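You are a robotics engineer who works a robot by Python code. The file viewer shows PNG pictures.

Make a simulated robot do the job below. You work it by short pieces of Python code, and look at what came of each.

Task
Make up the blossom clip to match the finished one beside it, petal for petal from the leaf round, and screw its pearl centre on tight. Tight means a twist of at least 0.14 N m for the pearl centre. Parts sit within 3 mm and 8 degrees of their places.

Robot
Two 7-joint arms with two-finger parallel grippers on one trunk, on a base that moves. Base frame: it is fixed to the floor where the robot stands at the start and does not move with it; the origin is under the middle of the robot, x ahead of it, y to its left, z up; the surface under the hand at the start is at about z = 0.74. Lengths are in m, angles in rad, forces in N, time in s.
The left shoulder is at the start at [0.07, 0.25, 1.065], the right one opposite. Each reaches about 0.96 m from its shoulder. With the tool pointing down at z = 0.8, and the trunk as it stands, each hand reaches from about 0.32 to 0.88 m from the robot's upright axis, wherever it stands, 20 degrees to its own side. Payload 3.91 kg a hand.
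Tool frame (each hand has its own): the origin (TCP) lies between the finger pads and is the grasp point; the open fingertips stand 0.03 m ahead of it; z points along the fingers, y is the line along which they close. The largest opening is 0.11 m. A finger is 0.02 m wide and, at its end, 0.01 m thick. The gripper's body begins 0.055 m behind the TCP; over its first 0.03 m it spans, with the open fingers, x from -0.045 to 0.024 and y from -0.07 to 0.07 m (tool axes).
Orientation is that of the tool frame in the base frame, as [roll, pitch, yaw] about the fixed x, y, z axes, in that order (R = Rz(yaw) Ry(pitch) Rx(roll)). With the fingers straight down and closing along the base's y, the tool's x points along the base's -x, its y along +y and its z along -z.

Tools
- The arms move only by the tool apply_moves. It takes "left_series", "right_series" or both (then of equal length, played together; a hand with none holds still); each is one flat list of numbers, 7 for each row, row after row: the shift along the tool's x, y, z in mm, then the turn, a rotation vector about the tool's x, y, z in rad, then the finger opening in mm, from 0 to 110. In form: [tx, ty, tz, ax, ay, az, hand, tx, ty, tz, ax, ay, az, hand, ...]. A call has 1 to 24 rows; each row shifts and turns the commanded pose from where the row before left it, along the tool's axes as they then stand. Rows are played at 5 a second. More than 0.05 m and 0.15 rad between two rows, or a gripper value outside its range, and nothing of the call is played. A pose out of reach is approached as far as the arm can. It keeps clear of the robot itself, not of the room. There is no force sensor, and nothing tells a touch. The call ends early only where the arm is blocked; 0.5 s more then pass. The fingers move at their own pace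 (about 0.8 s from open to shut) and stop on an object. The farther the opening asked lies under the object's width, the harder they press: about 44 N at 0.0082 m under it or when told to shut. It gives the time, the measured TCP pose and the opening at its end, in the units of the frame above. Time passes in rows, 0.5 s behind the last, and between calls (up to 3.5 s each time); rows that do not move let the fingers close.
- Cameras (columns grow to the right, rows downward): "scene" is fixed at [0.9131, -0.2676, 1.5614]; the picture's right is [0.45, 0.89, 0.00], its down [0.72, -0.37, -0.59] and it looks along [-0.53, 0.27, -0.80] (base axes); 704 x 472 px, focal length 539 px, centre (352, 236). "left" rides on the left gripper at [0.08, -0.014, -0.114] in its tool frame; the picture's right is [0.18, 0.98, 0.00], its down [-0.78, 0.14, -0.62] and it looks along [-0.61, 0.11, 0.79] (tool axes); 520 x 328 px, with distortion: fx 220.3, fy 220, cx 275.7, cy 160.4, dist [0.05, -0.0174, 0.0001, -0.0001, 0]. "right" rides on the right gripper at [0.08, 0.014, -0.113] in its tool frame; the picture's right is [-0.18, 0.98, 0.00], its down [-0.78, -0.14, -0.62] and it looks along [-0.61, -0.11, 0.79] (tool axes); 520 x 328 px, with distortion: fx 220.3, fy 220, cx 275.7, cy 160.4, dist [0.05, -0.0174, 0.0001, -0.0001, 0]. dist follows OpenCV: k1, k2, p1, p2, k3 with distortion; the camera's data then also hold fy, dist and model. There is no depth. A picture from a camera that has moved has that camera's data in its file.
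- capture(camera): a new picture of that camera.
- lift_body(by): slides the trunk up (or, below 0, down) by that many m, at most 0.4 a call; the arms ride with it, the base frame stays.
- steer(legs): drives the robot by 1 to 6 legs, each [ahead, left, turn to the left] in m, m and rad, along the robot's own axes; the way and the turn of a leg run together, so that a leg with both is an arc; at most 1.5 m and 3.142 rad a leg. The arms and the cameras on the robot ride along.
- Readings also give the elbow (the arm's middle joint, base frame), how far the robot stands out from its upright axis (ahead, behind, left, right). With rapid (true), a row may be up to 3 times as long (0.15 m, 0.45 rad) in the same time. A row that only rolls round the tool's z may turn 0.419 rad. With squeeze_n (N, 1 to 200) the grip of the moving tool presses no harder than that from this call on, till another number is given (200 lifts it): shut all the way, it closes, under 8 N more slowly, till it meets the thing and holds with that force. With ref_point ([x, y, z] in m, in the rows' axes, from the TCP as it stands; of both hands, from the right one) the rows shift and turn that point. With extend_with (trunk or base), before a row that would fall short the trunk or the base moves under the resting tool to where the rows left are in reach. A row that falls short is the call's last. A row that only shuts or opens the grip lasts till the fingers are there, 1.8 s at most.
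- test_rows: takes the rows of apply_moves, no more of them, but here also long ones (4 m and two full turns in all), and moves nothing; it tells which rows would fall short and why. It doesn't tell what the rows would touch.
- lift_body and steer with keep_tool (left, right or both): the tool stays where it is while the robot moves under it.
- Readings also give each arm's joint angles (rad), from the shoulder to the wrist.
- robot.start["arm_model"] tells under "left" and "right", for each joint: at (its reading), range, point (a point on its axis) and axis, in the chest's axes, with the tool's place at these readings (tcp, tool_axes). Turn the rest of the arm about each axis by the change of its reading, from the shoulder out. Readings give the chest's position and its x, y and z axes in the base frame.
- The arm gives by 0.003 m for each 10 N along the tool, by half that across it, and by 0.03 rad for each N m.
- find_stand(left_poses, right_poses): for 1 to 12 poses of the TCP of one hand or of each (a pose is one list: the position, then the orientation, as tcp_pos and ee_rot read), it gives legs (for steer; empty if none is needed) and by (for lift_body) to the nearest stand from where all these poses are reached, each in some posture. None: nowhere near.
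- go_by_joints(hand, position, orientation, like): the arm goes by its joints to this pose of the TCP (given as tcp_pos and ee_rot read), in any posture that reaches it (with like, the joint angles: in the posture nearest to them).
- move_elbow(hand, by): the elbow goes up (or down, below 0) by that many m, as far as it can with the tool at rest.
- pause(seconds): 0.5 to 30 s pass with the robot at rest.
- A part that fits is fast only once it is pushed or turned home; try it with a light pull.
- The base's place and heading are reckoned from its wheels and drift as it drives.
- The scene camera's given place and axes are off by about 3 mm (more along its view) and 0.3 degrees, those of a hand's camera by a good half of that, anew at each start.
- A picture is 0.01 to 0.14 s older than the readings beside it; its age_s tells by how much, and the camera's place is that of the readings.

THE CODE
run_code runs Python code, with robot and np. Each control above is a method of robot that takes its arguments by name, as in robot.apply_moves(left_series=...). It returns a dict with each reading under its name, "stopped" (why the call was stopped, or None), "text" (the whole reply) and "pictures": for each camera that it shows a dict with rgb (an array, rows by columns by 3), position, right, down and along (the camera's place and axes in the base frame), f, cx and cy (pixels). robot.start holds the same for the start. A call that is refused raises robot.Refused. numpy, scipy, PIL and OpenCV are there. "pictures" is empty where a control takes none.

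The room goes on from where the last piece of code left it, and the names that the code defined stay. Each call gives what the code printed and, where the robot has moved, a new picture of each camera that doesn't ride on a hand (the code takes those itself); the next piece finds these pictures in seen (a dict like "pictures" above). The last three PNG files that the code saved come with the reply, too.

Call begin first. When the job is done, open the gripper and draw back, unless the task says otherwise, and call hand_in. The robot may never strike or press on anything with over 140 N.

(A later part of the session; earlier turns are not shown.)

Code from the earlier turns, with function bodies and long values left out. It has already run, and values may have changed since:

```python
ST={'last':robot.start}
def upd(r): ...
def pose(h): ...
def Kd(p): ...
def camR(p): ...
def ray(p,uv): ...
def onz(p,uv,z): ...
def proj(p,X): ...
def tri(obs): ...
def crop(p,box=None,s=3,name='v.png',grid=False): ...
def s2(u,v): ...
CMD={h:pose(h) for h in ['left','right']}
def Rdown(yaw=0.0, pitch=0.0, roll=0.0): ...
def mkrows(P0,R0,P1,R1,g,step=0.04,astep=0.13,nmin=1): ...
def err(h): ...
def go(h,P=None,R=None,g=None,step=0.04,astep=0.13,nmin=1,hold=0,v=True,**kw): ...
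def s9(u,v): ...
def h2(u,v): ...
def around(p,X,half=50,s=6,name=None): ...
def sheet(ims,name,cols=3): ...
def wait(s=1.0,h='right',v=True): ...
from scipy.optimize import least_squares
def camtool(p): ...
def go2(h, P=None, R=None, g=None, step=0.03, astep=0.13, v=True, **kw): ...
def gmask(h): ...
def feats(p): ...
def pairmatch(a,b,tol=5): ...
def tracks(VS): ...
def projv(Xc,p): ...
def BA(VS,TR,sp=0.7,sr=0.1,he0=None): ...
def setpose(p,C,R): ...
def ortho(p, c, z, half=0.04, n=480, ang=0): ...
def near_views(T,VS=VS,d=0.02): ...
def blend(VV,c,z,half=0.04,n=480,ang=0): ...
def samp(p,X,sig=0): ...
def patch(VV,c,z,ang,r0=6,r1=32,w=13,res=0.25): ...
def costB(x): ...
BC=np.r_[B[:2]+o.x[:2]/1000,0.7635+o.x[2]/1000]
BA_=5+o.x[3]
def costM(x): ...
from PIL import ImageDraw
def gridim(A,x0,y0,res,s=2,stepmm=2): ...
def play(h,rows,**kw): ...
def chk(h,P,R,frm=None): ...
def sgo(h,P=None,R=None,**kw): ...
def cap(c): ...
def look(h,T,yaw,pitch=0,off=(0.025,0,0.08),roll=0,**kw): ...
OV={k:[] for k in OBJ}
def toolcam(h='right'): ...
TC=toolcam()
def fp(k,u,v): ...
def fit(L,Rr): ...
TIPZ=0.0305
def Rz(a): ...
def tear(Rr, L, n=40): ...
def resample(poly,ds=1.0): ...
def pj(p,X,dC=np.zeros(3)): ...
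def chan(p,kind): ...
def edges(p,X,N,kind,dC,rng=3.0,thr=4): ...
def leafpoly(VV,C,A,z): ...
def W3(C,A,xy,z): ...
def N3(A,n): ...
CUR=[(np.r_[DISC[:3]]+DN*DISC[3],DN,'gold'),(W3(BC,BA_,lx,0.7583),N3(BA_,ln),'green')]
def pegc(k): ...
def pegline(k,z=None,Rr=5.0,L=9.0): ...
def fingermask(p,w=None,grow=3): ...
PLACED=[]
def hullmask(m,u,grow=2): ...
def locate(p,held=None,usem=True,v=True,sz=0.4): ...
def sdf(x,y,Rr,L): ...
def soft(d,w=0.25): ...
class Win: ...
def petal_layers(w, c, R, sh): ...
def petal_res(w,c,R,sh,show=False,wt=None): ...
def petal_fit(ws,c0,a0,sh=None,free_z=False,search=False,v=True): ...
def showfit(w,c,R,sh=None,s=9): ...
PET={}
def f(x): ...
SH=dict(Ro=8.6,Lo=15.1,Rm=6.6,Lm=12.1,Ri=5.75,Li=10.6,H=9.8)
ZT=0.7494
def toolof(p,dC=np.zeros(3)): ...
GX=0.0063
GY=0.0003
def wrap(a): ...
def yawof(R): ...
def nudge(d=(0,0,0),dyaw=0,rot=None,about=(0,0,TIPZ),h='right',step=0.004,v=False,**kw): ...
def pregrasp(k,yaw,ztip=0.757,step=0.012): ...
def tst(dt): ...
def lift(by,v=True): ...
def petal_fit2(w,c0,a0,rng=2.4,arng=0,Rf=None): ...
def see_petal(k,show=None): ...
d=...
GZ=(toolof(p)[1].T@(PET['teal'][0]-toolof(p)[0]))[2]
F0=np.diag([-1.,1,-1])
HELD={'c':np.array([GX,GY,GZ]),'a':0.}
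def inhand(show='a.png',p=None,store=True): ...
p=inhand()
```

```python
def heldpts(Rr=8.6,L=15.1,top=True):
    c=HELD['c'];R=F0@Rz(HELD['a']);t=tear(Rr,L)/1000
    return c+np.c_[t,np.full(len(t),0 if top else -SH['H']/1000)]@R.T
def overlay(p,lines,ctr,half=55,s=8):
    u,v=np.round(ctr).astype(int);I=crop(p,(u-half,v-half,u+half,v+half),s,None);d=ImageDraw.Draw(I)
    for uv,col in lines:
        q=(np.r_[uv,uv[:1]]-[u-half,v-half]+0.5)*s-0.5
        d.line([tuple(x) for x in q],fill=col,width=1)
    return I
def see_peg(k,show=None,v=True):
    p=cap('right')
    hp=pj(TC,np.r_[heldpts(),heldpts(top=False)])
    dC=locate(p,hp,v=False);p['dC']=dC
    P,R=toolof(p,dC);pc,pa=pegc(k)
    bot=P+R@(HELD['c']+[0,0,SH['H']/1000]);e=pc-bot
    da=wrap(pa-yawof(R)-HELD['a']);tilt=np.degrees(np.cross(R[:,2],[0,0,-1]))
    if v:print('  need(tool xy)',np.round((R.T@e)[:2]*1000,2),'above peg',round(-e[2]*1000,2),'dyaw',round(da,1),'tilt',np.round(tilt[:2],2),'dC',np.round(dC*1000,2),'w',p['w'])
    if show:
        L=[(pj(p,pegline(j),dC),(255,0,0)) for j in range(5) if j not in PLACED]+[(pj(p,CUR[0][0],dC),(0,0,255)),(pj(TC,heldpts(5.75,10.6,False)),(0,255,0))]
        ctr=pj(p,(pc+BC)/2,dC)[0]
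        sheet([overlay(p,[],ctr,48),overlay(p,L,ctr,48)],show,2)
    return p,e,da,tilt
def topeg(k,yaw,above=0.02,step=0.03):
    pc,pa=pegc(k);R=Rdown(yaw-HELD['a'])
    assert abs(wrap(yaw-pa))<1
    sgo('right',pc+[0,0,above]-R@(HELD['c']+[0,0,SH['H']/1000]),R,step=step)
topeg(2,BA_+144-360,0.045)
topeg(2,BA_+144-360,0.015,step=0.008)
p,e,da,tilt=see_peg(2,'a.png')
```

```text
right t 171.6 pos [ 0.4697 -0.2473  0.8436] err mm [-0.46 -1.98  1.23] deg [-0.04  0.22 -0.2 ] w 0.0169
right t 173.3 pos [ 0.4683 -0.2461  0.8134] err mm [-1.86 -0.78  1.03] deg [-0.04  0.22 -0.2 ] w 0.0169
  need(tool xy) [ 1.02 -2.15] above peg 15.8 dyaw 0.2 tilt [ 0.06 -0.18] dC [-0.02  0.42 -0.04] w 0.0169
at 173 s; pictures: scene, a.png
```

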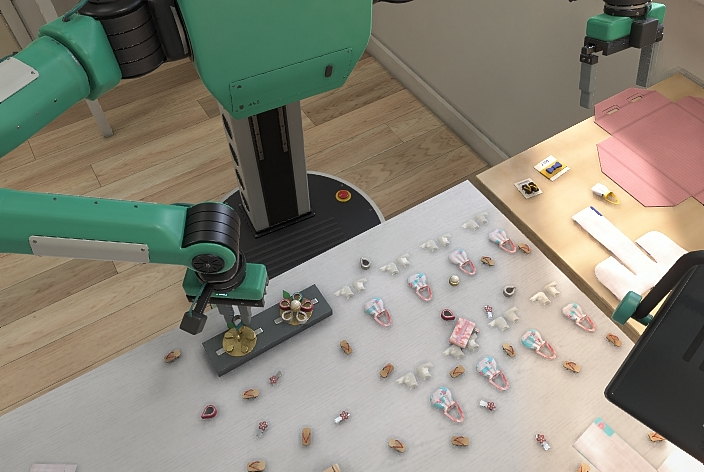

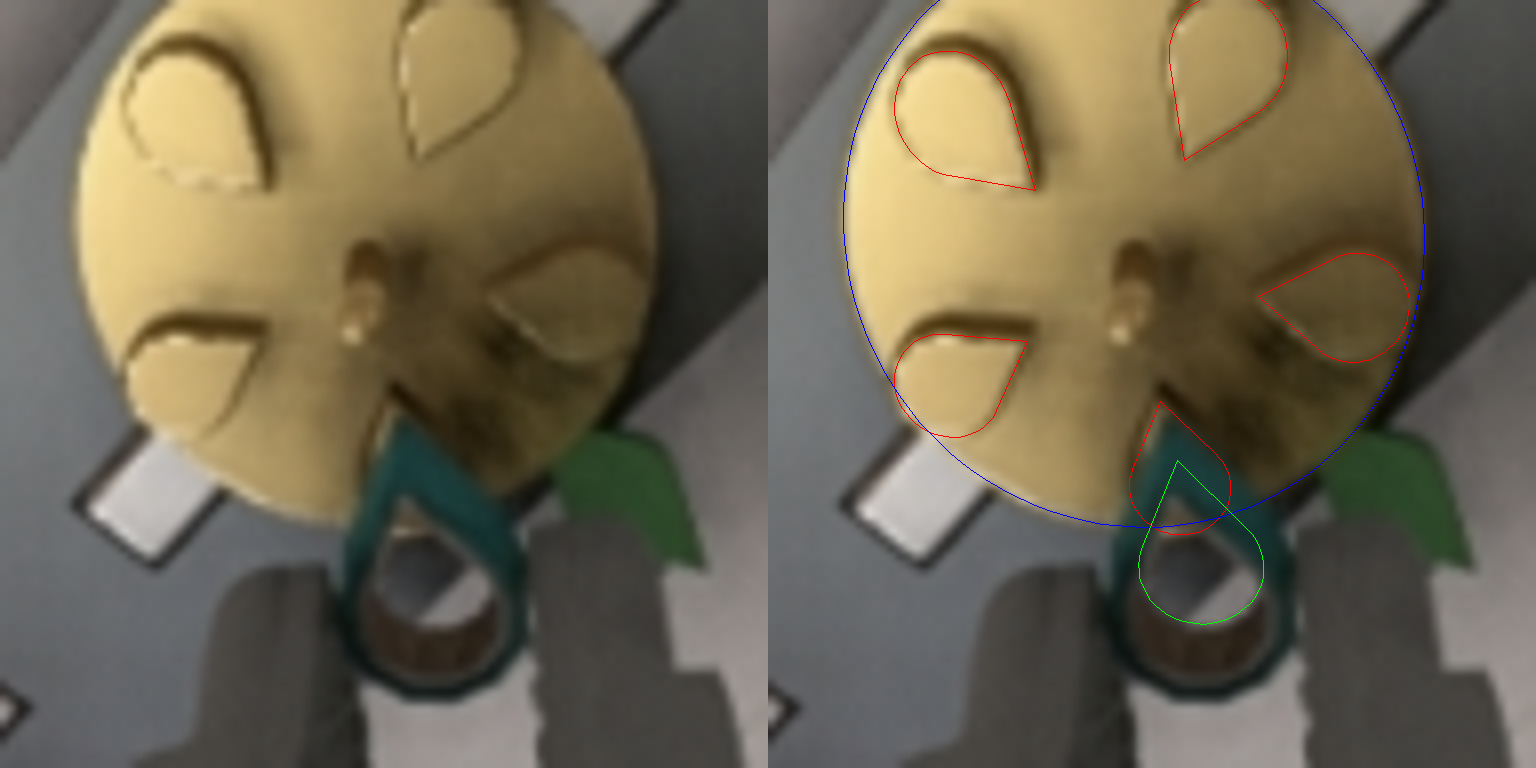

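```python
def servo(k,above=0.0025,tol=0.0003,n=14,first=None):
    p,e,da,tilt=first or see_peg(k)
    for i in range(n):
        ez=e[2]+above;ex=np.linalg.norm(e[:2])
        if ex<tol and abs(ez)<0.0012 and abs(da)<1.0:
            wait(1.0,v=False);p,e,da,tilt=see_peg(k)
            if np.linalg.norm(e[:2])<tol*1.2:return p,e,da,tilt
            continue
        g=0.8 if ex>0.0015 else 0.6
        nudge(np.r_[e[:2]*g,ez*0.8 if abs(ez)>0.0008 else 0],da*0.8 if abs(da)>0.6 else 0,about=HELD['c']+[0,0,0.01],step=0.002);wait(0.5,v=False)
        p,e,da,tilt=see_peg(k)
    print('not converged');return p,e,da,tilt
o=servo(2,first=(p,e,da,tilt))
p,e,da,tilt=see_peg(2,'a.png')
```

```text
need(tool xy) [0.32 0.42] above peg 5.37 dyaw 0.2 tilt [ 0.05 -0.15] dC [0.38 0.58 0.11] w 0.0169
  need(tool xy) [-0.49  0.29] above peg 2.93 dyaw 0.2 tilt [ 0.08 -0.17] dC [ 0.72  0.31 -0.07] w 0.0169
  need(tool xy) [-0.62  0.32] above peg 3.08 dyaw 0.2 tilt [ 0.07 -0.17] dC [ 0.73  0.31 -0.03] w 0.0169
  need(tool xy) [-0.58  0.3 ] above peg 3.04 dyaw 0.2 tilt [ 0.07 -0.17] dC [ 0.7   0.31 -0.07] w 0.0169
  need(tool xy) [ 0.86 -0.05] above peg 2.32 dyaw 0.3 tilt [ 0.03 -0.16] dC [ 0.14  1.14 -0.06] w 0.0169
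  need(tool xy) [ 0.81 -0.03] above peg 2.38 dyaw 0.3 tilt [ 0.03 -0.16] dC [0.2  1.13 0.  ] w 0.0169
  need(tool xy) [-0.48 -0.49] above peg 2.4 dyaw 0.2 tilt [ 0.01 -0.21] dC [ 0.24  1.16 -0.05] w 0.0169
  need(tool xy) [0.57 0.03] above peg 2.58 dyaw 0.2 tilt [ 0.03 -0.15] dC [-0.32  0.33  0.01] w 0.0169
  need(tool xy) [-0.11 -0.23] above peg 3.11 dyaw 0.2 tilt [ 0.05 -0.14] dC [-0.77  1.    0.02] w 0.0169
  need(tool xy) [-0.1  -0.23] above peg 3.11 dyaw 0.2 tilt [ 0.05 -0.14] dC [-0.78  0.92  0.02] w 0.0169
  need(tool xy) [-0.06 -0.2 ] above peg 3.08 dyaw 0.2 tilt [ 0.05 -0.14] dC [-0.79  0.97 -0.01] w 0.0169
at 185 s; pictures: scene, a.png
```

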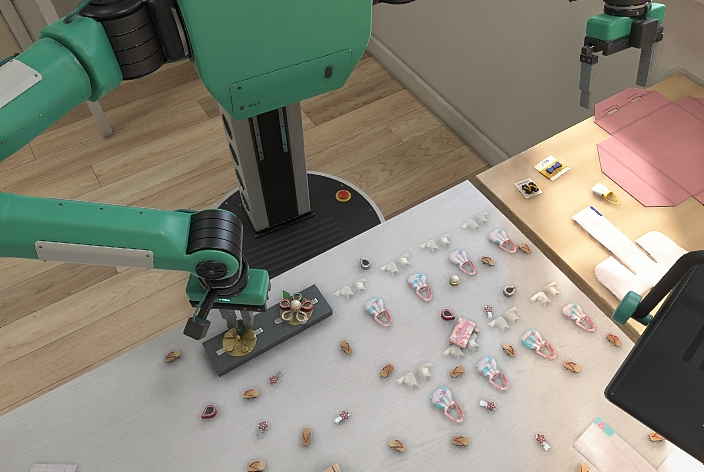

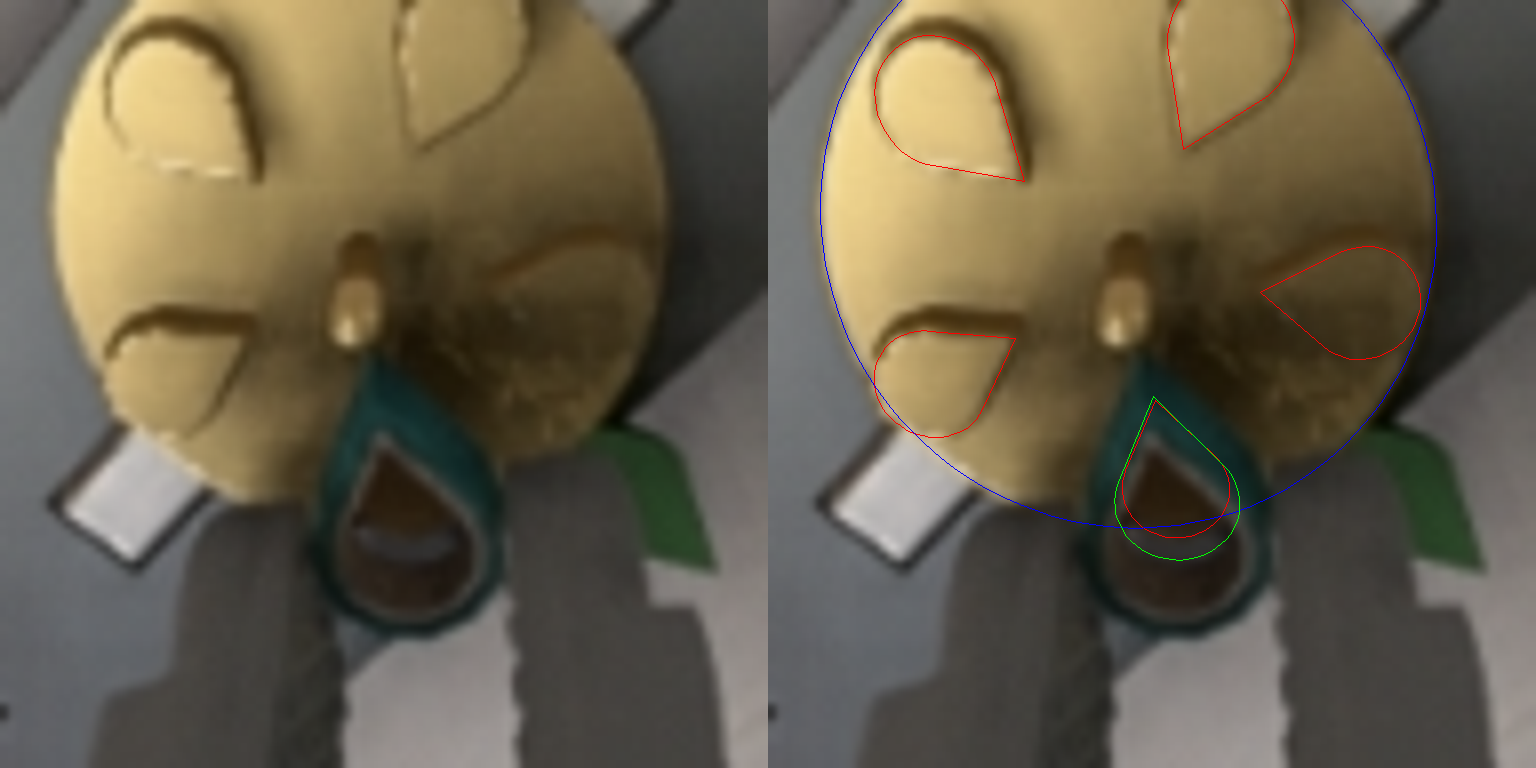

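```python
def tile(p,k,half=34,s=7):
    ctr=pj(TC,HELD['c']+[0.005,0,0.005])[0]
    L=[(pj(TC,heldpts(5.75,10.6,True)),(0,255,0))]
    return overlay(p,L,ctr,half,s)
ims=[]
for by in [-0.002,-0.002,-0.002]:
    lift(by,v=False);p,e,da,tilt=see_peg(2);ims.append(tile(p,2))
    if np.linalg.norm(e[:2])>0.0007:break
sheet(ims,'a.png')
```

```text
need(tool xy) [0.33 0.63] above peg 1.29 dyaw 0.2 tilt [ 0.04 -0.18] dC [ 1.05  0.26 -0.05] w 0.0169
at 186 s; pictures: scene, a.png
```

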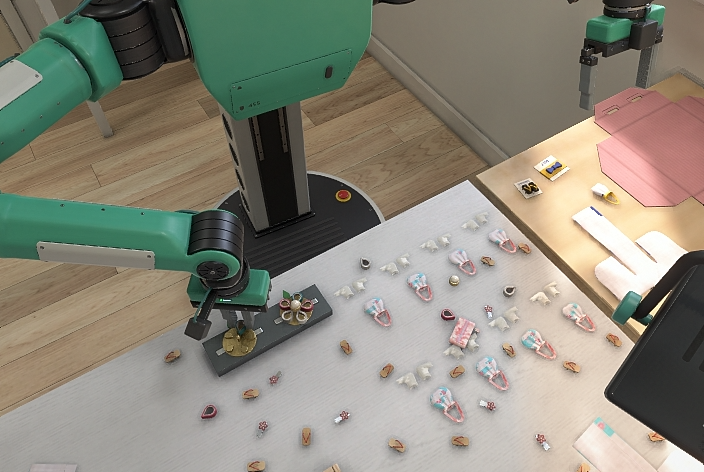

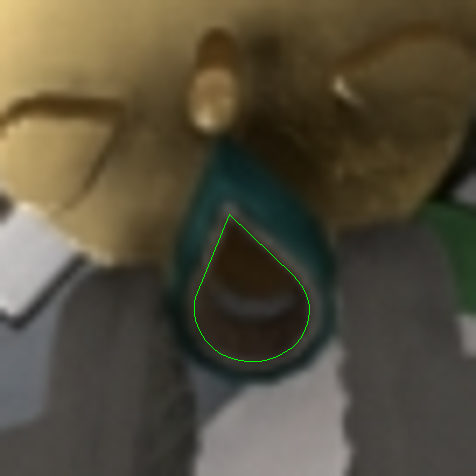

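```python
o=servo(2,above=0.0013,tol=0.00035,first=(p,e,da,tilt))
p,e,da,tilt=o
ims=[tile(p,2)]
if np.linalg.norm(e[:2])<0.00045:
    lift(-0.0035);p,e,da,tilt=see_peg(2);ims.append(tile(p,2))
sheet(ims,'a.png')
```

```text
need(tool xy) [0.47 0.54] above peg 1.33 dyaw 0.2 tilt [ 0.03 -0.19] dC [ 1.03  0.32 -0.13] w 0.0169
  need(tool xy) [-0.19  0.31] above peg 0.54 dyaw 0.2 tilt [ 0.09 -0.18] dC [ 0.04  0.71 -0.01] w 0.0169
  need(tool xy) [-0.37 -0.35] above peg 1.69 dyaw 0.2 tilt [ 0.02 -0.13] dC [ 0.03  0.53 -0.13] w 0.0169
  need(tool xy) [-0.46 -0.82] above peg 2.2 dyaw 0.2 tilt [ 0.05 -0.14] dC [ 0.09 -0.24 -0.2 ] w 0.0169
  need(tool xy) [-0.49 -0.26] above peg 0.57 dyaw 0.2 tilt [ 0.05 -0.16] dC [ 0.07 -0.17 -0.  ] w 0.0169
  need(tool xy) [-0.21  0.15] above peg -0.09 dyaw 0.2 tilt [ 0.05 -0.18] dC [ 0.41  0.02 -0.18] w 0.0169
  need(tool xy) [ 0.02 -0.01] above peg 1.17 dyaw 0.2 tilt [ 0.07 -0.13] dC [ 0.84 -0.3  -0.06] w 0.0169
  need(tool xy) [0.05 0.03] above peg 1.15 dyaw 0.2 tilt [ 0.07 -0.13] dC [ 0.84 -0.34 -0.08] w 0.0169
lift -0.0035 t 195.6 chest [0.0041, 0.0003, 1.0608] pos [ 0.4691 -0.2457  0.7957] err [-1.98 -1.07  1.36] None
  need(tool xy) [-0.46  0.27] above peg -1.49 dyaw 0.2 tilt [ 0.08 -0.11] dC [ 1.04 -0.01 -0.26] w 0.0169
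at 196 s; pictures: scene, a.png
```

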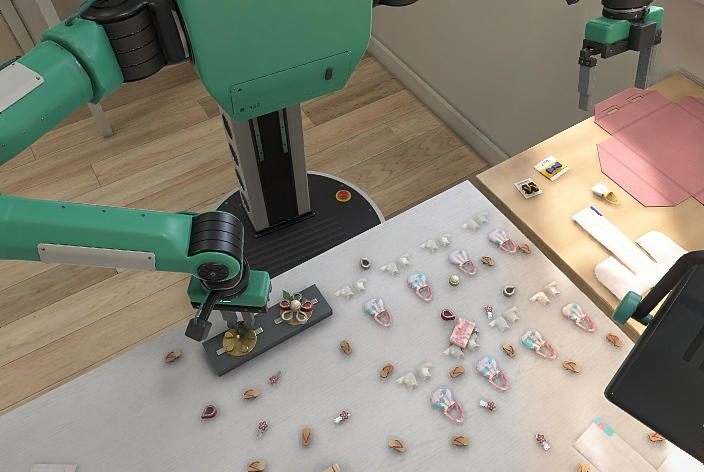

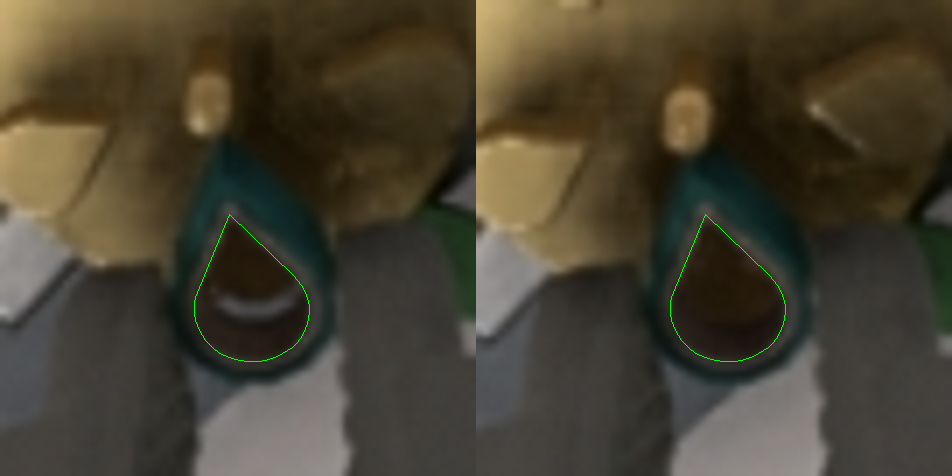

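```python
ims=[]
for by in [-0.002,-0.002,-0.0015]:
    lift(by);p,e,da,tilt=see_peg(2);ims.append(tile(p,2))
sheet(ims,'a.png')
```

```text
lift -0.002 t 196.4 chest [0.0037, 0.0004, 1.0559] pos [ 0.4686 -0.2454  0.7932] err [-2.48 -0.77  0.86] None
  need(tool xy) [-0.03  0.19] above peg -4.23 dyaw 0.2 tilt [ 0.09 -0.17] dC [ 1.13 -0.42  0.03] w 0.0169
lift -0.002 t 197.0 chest [0.0032, 0.0004, 1.0561] pos [ 0.4698 -0.2446  0.7926] err [-1.28  0.03  2.26] None
  need(tool xy) [-0.28  0.26] above peg -4.35 dyaw 0.2 tilt [0.16 0.01] dC [ 0.91 -0.23 -0.15] w 0.0169
lift -0.0015 t 197.8 chest [0.0025, 0.0, 1.0522] pos [ 0.4698 -0.2447  0.7926] err [-1.28 -0.07  3.76] None
  need(tool xy) [-0.25  0.25] above peg -4.35 dyaw 0.2 tilt [0.09 0.08] dC [ 0.83 -0.22 -0.14] w 0.0169
at 198 s; pictures: scene, a.png
```

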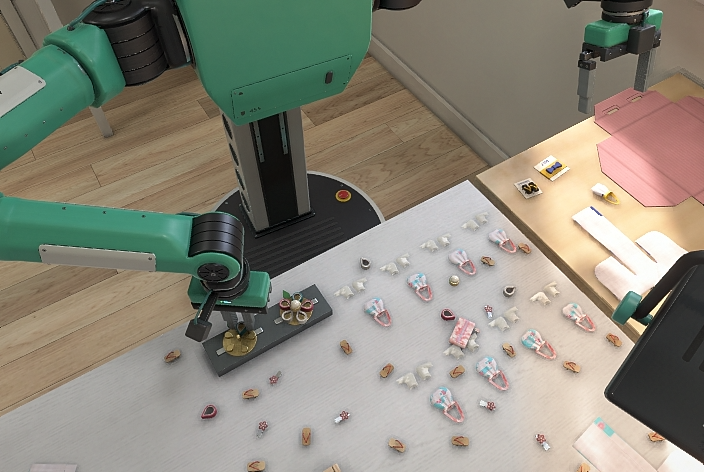

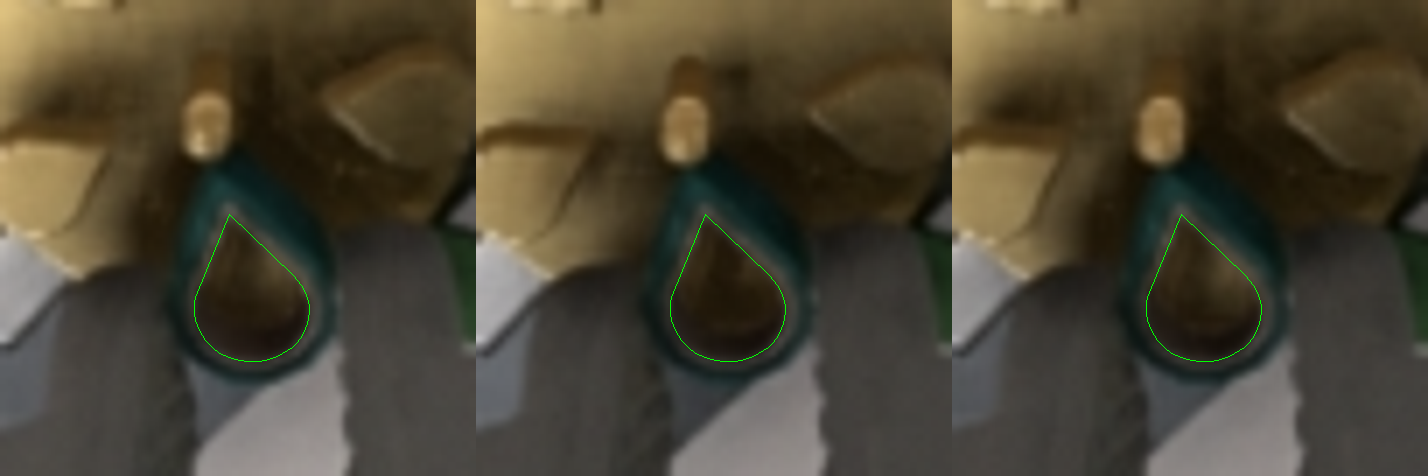

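```python
ims=[]
lift(0.003);p,e,da,tilt=see_peg(2);ims.append(tile(p,2))
go('right',hold=1,squeeze_n=3)
lift(0.0025);p,e,da,tilt=see_peg(2);ims.append(tile(p,2))
sheet(ims,'a.png')
```

```text
lift 0.003 t 198.3 chest [0.0037, -0.0003, 1.0551] pos [ 0.4698 -0.2447  0.7926] err [-1.28 -0.07  0.76] None
  need(tool xy) [-0.24  0.25] above peg -4.41 dyaw 0.2 tilt [0.09 0.05] dC [ 0.84 -0.19 -0.17] w 0.0169
right t 198.7 pos [ 0.4693 -0.2447  0.7927] err mm [-1.78 -0.07  0.86] deg [-0.19 -0.02 -0.2 ] w 0.017
lift 0.0025 t 199.5 chest [0.0036, 0.0006, 1.0564] pos [ 0.4701 -0.2461  0.795 ] err [-0.98 -1.47  0.66] None
  need(tool xy) [-0.12  0.13] above peg -2.19 dyaw 0.2 tilt [ 0.17 -0.01] dC [ 0.36  0.72 -0.01] w 0.0171
at 199 s; pictures: scene, a.png
```

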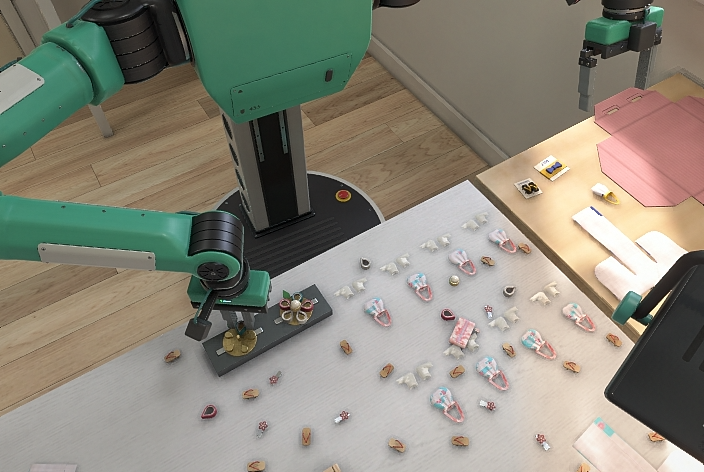

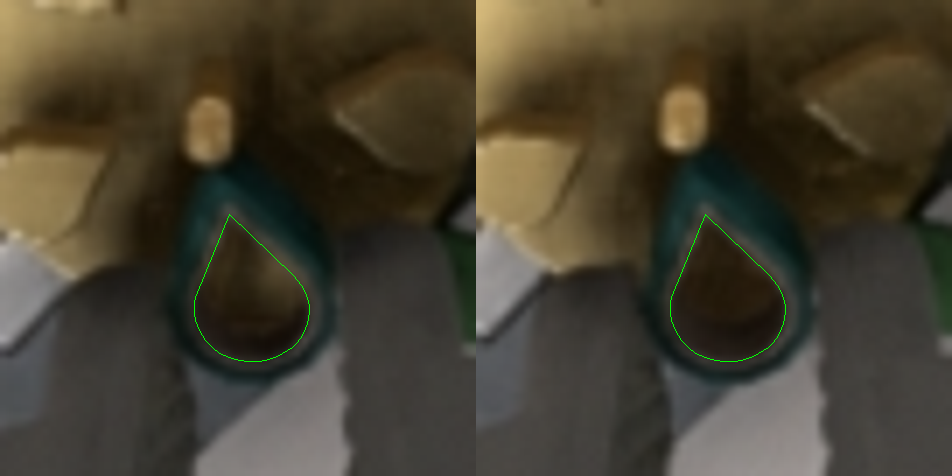

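```python
ims=[]
go('right',hold=1,squeeze_n=15)
lift(-0.0025);p,e,da,tilt=see_peg(2)
lift(-0.003);p,e,da,tilt=see_peg(2)
lift(-0.003);p,e,da,tilt=see_peg(2);ims.append(tile(p,2))
lift(0.006);p,e,da,tilt=see_peg(2);ims.append(tile(p,2))
go('right',hold=1,squeeze_n=2)
lift(0.002);p,e,da,tilt=see_peg(2);ims.append(tile(p,2))
sheet(ims,'a.png')
```

```text
right t 199.9 pos [ 0.4699 -0.2461  0.7953] err mm [-1.18 -1.47  0.96] deg [-0.23  0.14 -0.2 ] w 0.0167
lift -0.0025 t 200.5 chest [0.0036, 0.0006, 1.0564] pos [ 0.4696 -0.2456  0.7932] err [-1.48 -0.97  1.36] None
  need(tool xy) [-0.    0.12] above peg -4.56 dyaw 0.2 tilt [ 0.21 -0.13] dC [0.6  0.45 0.05] w 0.0167
lift -0.003 t 201.3 chest [0.0012, 0.0011, 1.0528] pos [ 0.4698 -0.2457  0.7932] err [-1.28 -1.07  4.36] None
  need(tool xy) [-0.07  0.12] above peg -4.64 dyaw 0.2 tilt [ 0.16 -0.  ] dC [ 0.43  0.5  -0.  ] w 0.0167
lift -0.003 t 202.0 chest [0.002, 0.0001, 1.05] pos [ 0.4697 -0.2456  0.7928] err [-1.38 -0.97  6.96] None
  need(tool xy) [-0.06  0.14] above peg -4.92 dyaw 0.4 tilt [0.33 0.23] dC [0.78 0.1  0.06] w 0.0167
lift 0.006 t 202.8 chest [0.0034, -0.0008, 1.0549] pos [ 0.4698 -0.2454  0.7929] err [-1.28 -0.77  1.06] None
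  need(tool xy) [-0.07  0.18] above peg -4.56 dyaw 0.4 tilt [ 0.31 -0.07] dC [ 0.62 -0.45 -0.18] w 0.0167
right t 203.6 pos [ 0.4696 -0.2456  0.7934] err mm [-1.48 -0.97  1.56] deg [-0.05  0.1  -0.37] w 0.0172
lift 0.002 t 204.3 chest [0.0034, 0.0008, 1.058] pos [ 0.4687 -0.2454  0.7942] err [-2.38 -0.77  0.36] None
  need(tool xy) [-0.13 -0.06] above peg -3.06 dyaw 0.3 tilt [-0.06 -0.06] dC [ 1.23 -0.09  0.  ] w 0.0172
at 204 s; pictures: scene, a.png
```

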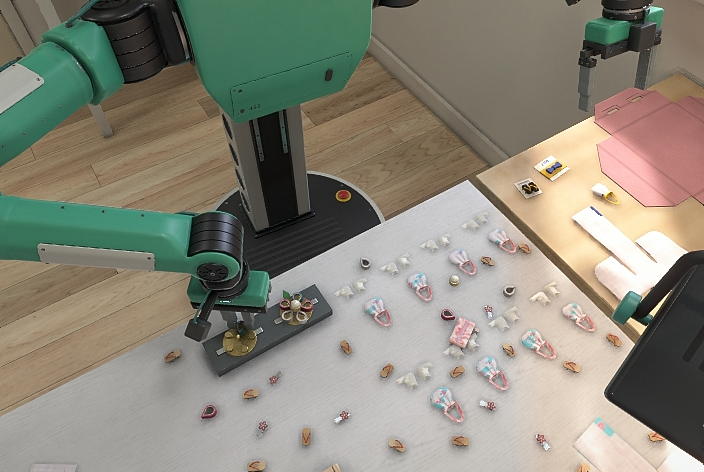

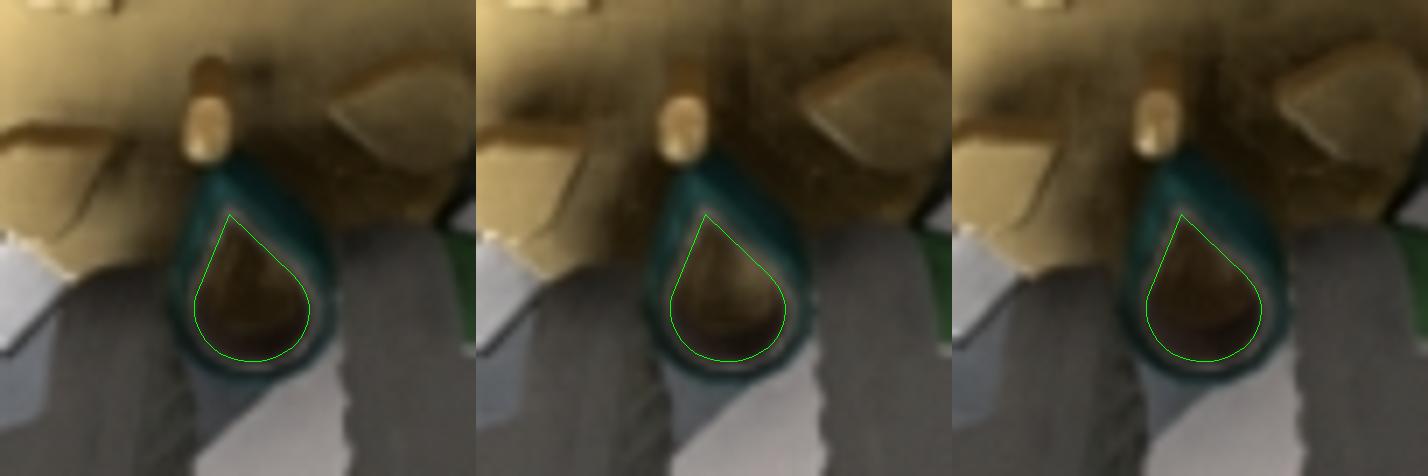

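```python
go('right',hold=1,squeeze_n=7,v=False)
lift(-0.0025);p,e,da,tilt=see_peg(2)
go('right',g=25,hold=2)
lift(0.012)
PLACED.append(2)
nudge([0,0,0.025],step=0.008)
p=look('right',BC,-210,0,off=(0.025,0,0.075),step=0.015,g=40)
def check_placed(p,ks,name='a.png'):
    dC=locate(p);q=dict(p);setpose(q,p['position']+dC,camR(p));ims=[around(q,BC,55,6)]
    for k in ks:
        c,a=pegc(k);c=np.r_[c[:2],0.7694]
        w=Win(p,q,c+Rz(a)@[-0.003,0,-0.003],24,w=p['w']);c2,a2,rms=petal_fit2(w,c,a,rng=0.8)
        print('  peg',k,'off',np.round((c2-c)[:2]*1000,2),'deg',round(a2-a,1),'rms',round(rms,1))
    ims.append(overlay(q,[(pj(q,pegline(k,0.7694,5.75,10.6)),(0,255,0)) for k in ks],pj(q,BC)[0],55,6))
    sheet(ims,name,2)
check_placed(p,[2])
```

```text
lift -0.0025 t 205.3 chest [0.0033, 0.0006, 1.058] pos [ 0.4695 -0.2458  0.7931] err [-1.58 -1.17  1.76] None
  need(tool xy) [-0.11  0.21] above peg -4.66 dyaw 0.3 tilt [ 0.08 -0.05] dC [ 0.6  -0.09 -0.17] w 0.0172
right t 206.5 pos [ 0.4696 -0.2445  0.7918] err mm [-1.48  0.13  0.46] deg [-0.05  0.1  -0.37] w 0.0254
lift 0.012 t 207.4 chest [0.003, 0.0001, 1.066] pos [ 0.4696 -0.2449  0.8039] err [-1.48 -0.27  0.56] None
right t 210.3 pos [ 0.4704 -0.2465  0.8404] err mm [-1.05  0.23  1.36] deg [-0.17  0.23 -0.31] w 0.0403
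  locate d [0.3  0.32 0.16] n 143 med 0.13
  peg 2 off [0.12 0.06] deg -2.2 rms 18.1
at 211 s; pictures: scene, a.png
```

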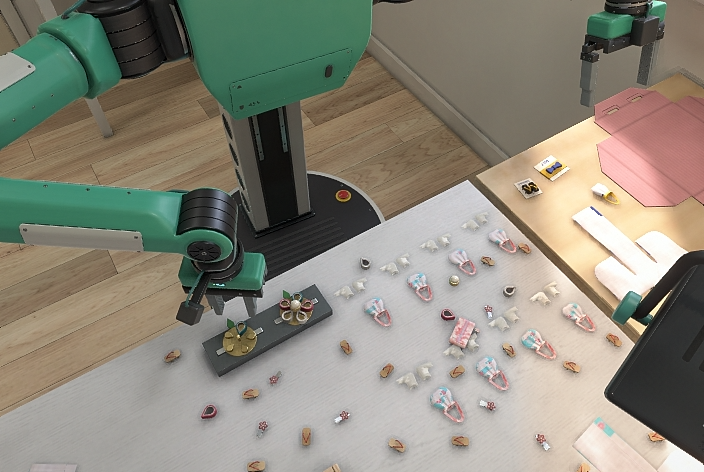

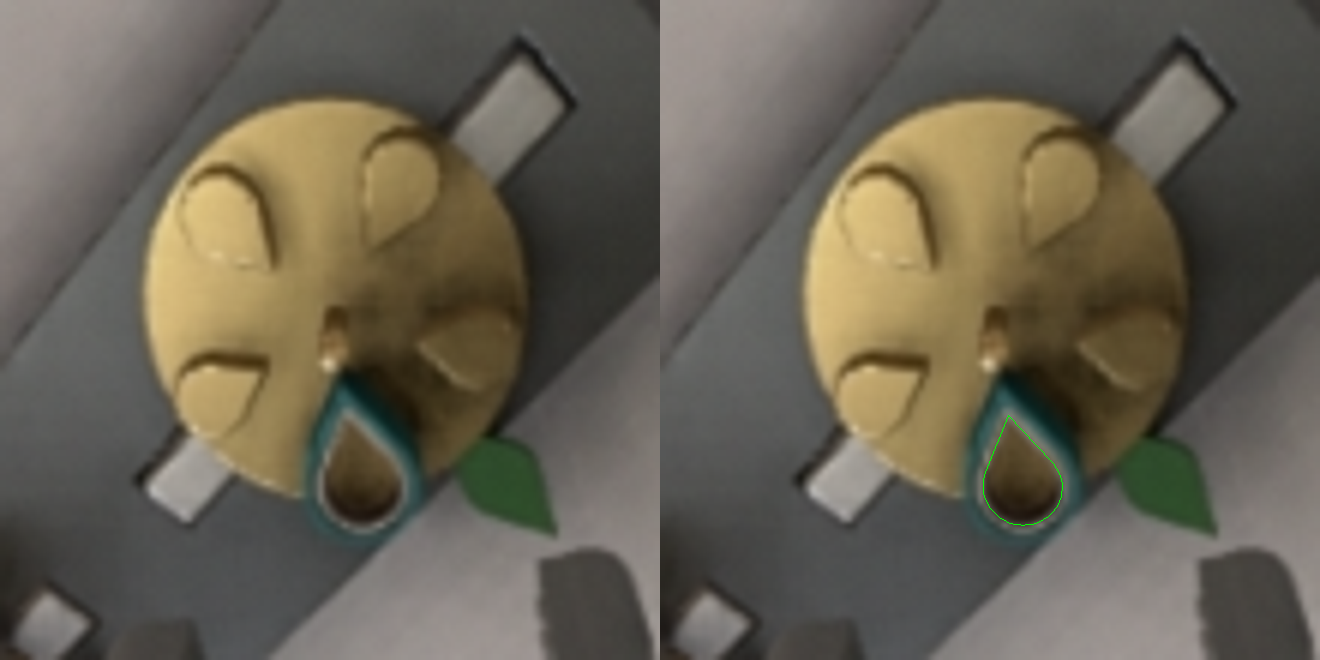

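```python
print(ST['last']['right_joint angles'])
pc,pa=pegc(1);R=Rdown(pa-360)
print(chk('right',pc+[0,0,0.0]-R@[GX,GY,0.0333],R))
R=Rdown(pa-364);print(chk('right',pc+[0,0,0.0]-R@[GX,GY,0.0333],R))
c,a=PET['crimA'];R=Rdown(a-360);print(chk('right',c-R@[GX,GY,0.0235],R))
def survey(k,yaw,name='a.png'):
    c,a=PET[k];c=np.r_[c[:2],ZT]
    p=look('right',c,yaw,0,off=(0.015,0,0.08),g=30)
    c=onz(OV[k][0],proj(OV[k][0],PET[k][0])[0],ZT) if len(OV[k])==1 else PET[k][0]
    OV[k].append(p)
    w=Win(p,p,c,28,w=p['w']);c2,a2,rms=petal_fit2(w,c,a,rng=2.4,arng=8)
    print('survey',k,np.round(c2*1000,2),round(a2,1),round(rms,1),'moved',np.round((c2-c)*1000,1))
    sheet([showfit(w,c2,Rz(a2),s=8),around(p,c2,75,3)],name,2)
    if rms<16:PET[k]=(c2,a2)
    return rms
survey('crimA',-260)
```

```text
[1.77, 0.979, -1.908, 2.162, -1.576, 1.37, 1.695]
every row is in reach
every row is in reach
every row is in reach
right t 214.0 pos [ 0.5704 -0.3242  0.83  ] err mm [-1.53 -1.45  0.6 ] deg [-0.19  0.06  0.07] w 0.0296
survey crimA [ 575.79 -337.95  749.4 ] 101.6 9.8 moved [ 0.4 -0.2  0. ]
at 215 s; pictures: scene, a.png
```

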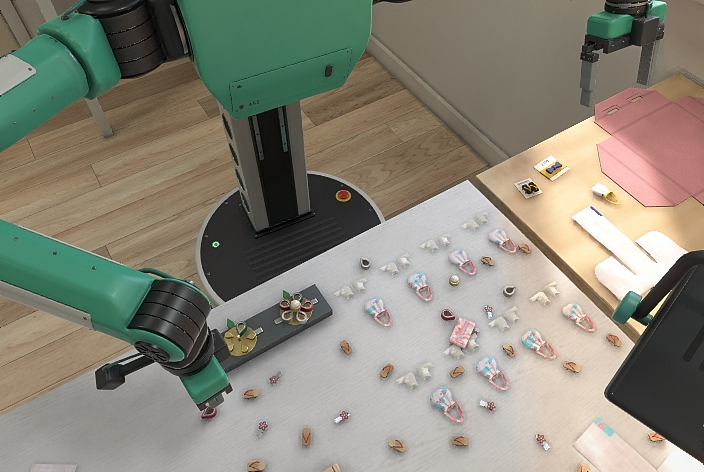

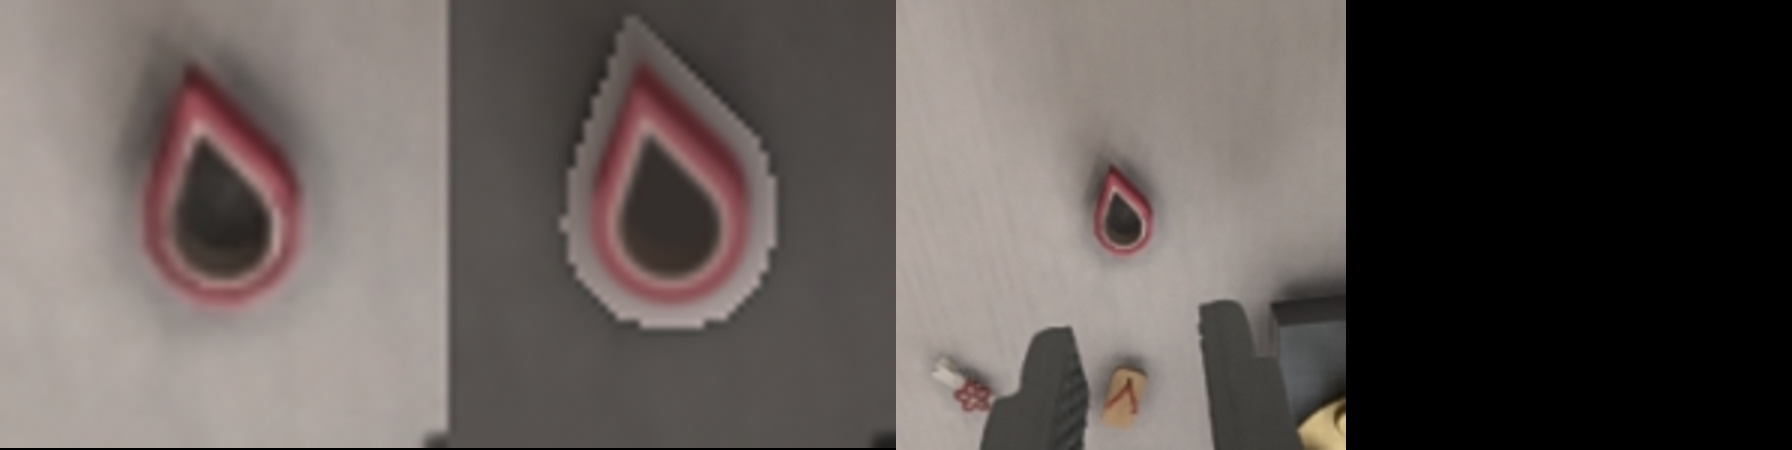

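```python
def approach(k,yaw):
    pregrasp(k,yaw,0.775)
    p,c,a,d,dy,zt,tilt=see_petal(k)
    nudge(d+[0,0,0.757-zt],dy,rot=tilt,step=0.004)
    p,c,a,d,dy,zt,tilt=see_petal(k)
    assert np.linalg.norm(d)<0.003
    nudge(d*0.8+[0,0,0.7475-zt],dy*0.7,step=0.003)
    p,c,a,d,dy,zt,tilt=see_petal(k)
    nudge(d*0.7+[0,0,0.7430-zt],dy*0.7,step=0.002);wait(0.5,v=False)
    for i in range(8):
        p,c,a,d,dy,zt,tilt=see_petal(k,'a.png')
        q=toolof(p)[1].T@d
        if -0.0004<q[0]<0.0009 and abs(q[1])<0.0008 and abs(zt-0.7428)<0.001 and abs(dy)<1.2:break
        nudge(d*0.6+[0,0,(0.7428-zt)*0.6],dy*0.7 if abs(dy)>0.7 else 0,step=0.001);wait(0.5,v=False)
    return p
def grip(k,p):
    z1=(toolof(p)[1].T@(PET[k][0]-toolof(p)[0]))[2]
    go('right',g=22,hold=1,v=False)
    go('right',g=0,hold=3,squeeze_n=7,v=False);wait(0.7)
    p=cap('right');z2=(toolof(p)[1].T@(PET[k][0]-toolof(p)[0]))[2]
    HELD.update(c=np.array([GX,GY,0.3*z1+0.7*z2]),a=0.);print('z',z1,z2)
    assert 0.016<p['w']<0.0185
    go('right',hold=1,squeeze_n=12,v=False)
    nudge([0,0,0.012],step=0.004)
    sgo('right',CMD['right'][0]+[0,0,0.055],step=0.02)
    return inhand('b.png')
p=approach('crimA',PET['crimA'][1]-360)
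p=grip('crimA',p)
```

```text
right t 216.0 pos [ 0.5721 -0.3338  0.8057] err mm [-2.72 -2.08  0.2 ] deg [ 0.29  0.02 -0.38] w 0.0296
  petal [ 575.48 -338.37  749.4 ] 101.9 rms 9.5 in tool [ 5.79 -2.1  56.54] dyaw 0.6 tipz 775.47 tilt [-0.24 -0.02 -0.  ]
  petal [ 575.73 -338.87  749.4 ] 101.3 rms 7.8 in tool [ 7.1   2.77 38.01] dyaw -1.0 tipz 756.84 tilt [0.54 0.03 0.  ]
  petal [ 575.38 -338.28  749.4 ] 101.4 rms 11.3 in tool [ 5.24 -0.89 28.96] dyaw -0.3 tipz 747.81 tilt [ 0.55 -0.04  0.  ]
  petal [ 576.24 -339.32  749.4 ] 102.0 rms 10.1 in tool [ 6.61  0.82 24.16] dyaw 0.8 tipz 743.0 tilt [ 0.52 -0.14  0.  ]
  wait t 223.7 pos [ 0.5752 -0.3312  0.7739] err [-0.73 -0.43  1.02] [-0.22  0.25 -0.12] w 0.0172 chest [0.0032, -0.0001, 1.0633]
z 0.02415111320327723 0.024102043911071826
right t 226.9 pos [ 0.5735 -0.3319  0.8429] err mm [-2.43 -1.13  3.02] deg [ 0.01  0.3  -0.18] w 0.0172
  inhand [ 6.4   0.34 24.12] 1.4 rms 11.8 w 0.0172
at 227 s; pictures: scene, a.png, b.png
```

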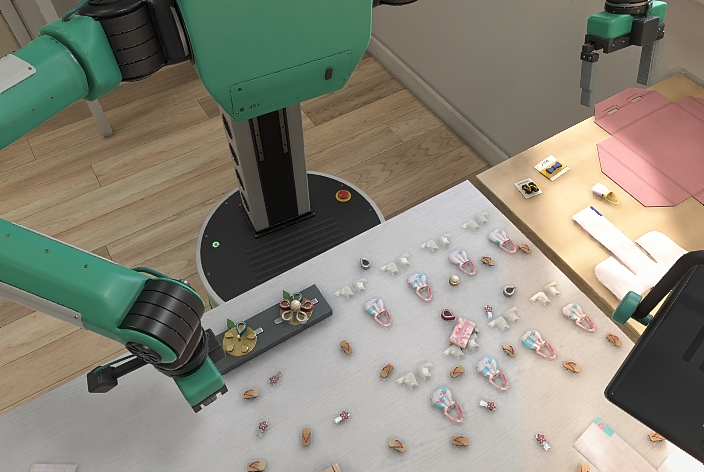

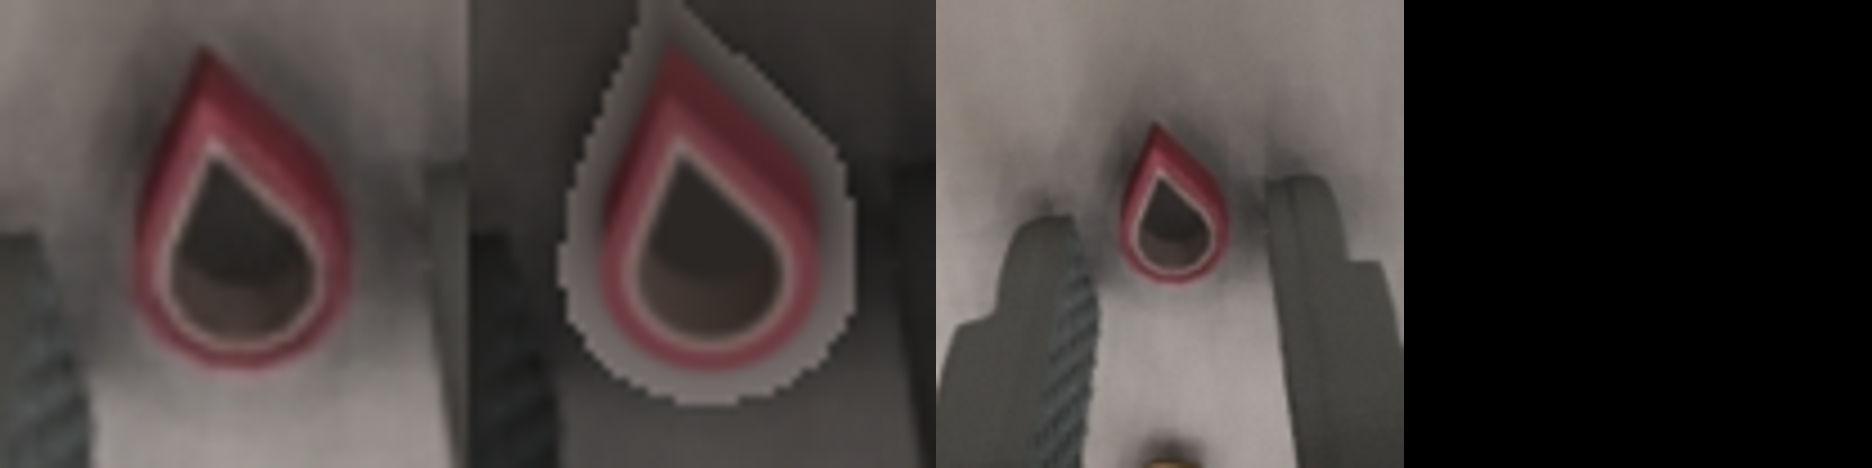

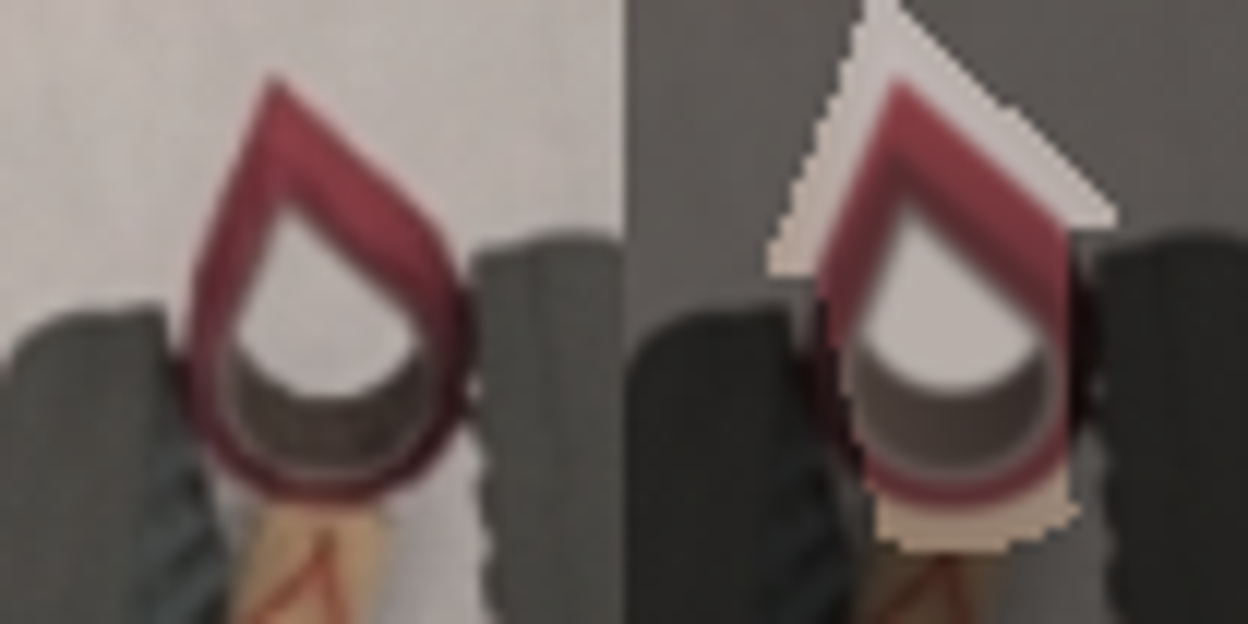

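```python
def hover(k,yaw):
    topeg(k,yaw,0.045)
    topeg(k,yaw,0.015,step=0.008)
    p,e,da,tilt=see_peg(k)
    nudge(np.r_[e[:2],e[2]+0.008],da,rot=tilt*0.7,about=HELD['c']+[0,0,0.01],step=0.003);wait(0.5,v=False)
    o=see_peg(k)
    assert np.linalg.norm(o[1][:2])<0.003
    o=servo(k,above=0.0065,tol=0.0007,n=6,first=o)
    return see_peg(k,'a.png')
o=hover(1,BA_+72-360)
```

```text
right t 228.8 pos [ 0.4986 -0.234   0.8444] err mm [-0.89 -0.89  1.44] deg [-0.07  0.17 -0.33] w 0.0172
right t 230.5 pos [ 0.4976 -0.2339  0.8141] err mm [-1.89 -0.79  1.14] deg [-0.03  0.34 -0.21] w 0.0172
  need(tool xy) [-0.96 -1.04] above peg 16.36 dyaw 0.2 tilt [ 0.02 -0.28] dC [0.83 0.38 0.46] w 0.0172
  need(tool xy) [-0.15  1.29] above peg 7.94 dyaw -0.3 tilt [0.27 0.08] dC [0.67 0.25 0.22] w 0.0172
  need(tool xy) [-0.22  0.62] above peg 7.0 dyaw -0.3 tilt [0.36 0.11] dC [ 0.05 -0.88  0.41] w 0.0172
  need(tool xy) [-0.25  0.65] above peg 7.13 dyaw -0.3 tilt [0.36 0.12] dC [ 0.01 -0.91  0.44] w 0.0172
  need(tool xy) [-0.21  0.66] above peg 7.05 dyaw -0.3 tilt [0.36 0.12] dC [ 0.03 -0.87  0.36] w 0.0172
at 234 s; pictures: scene, a.png
```

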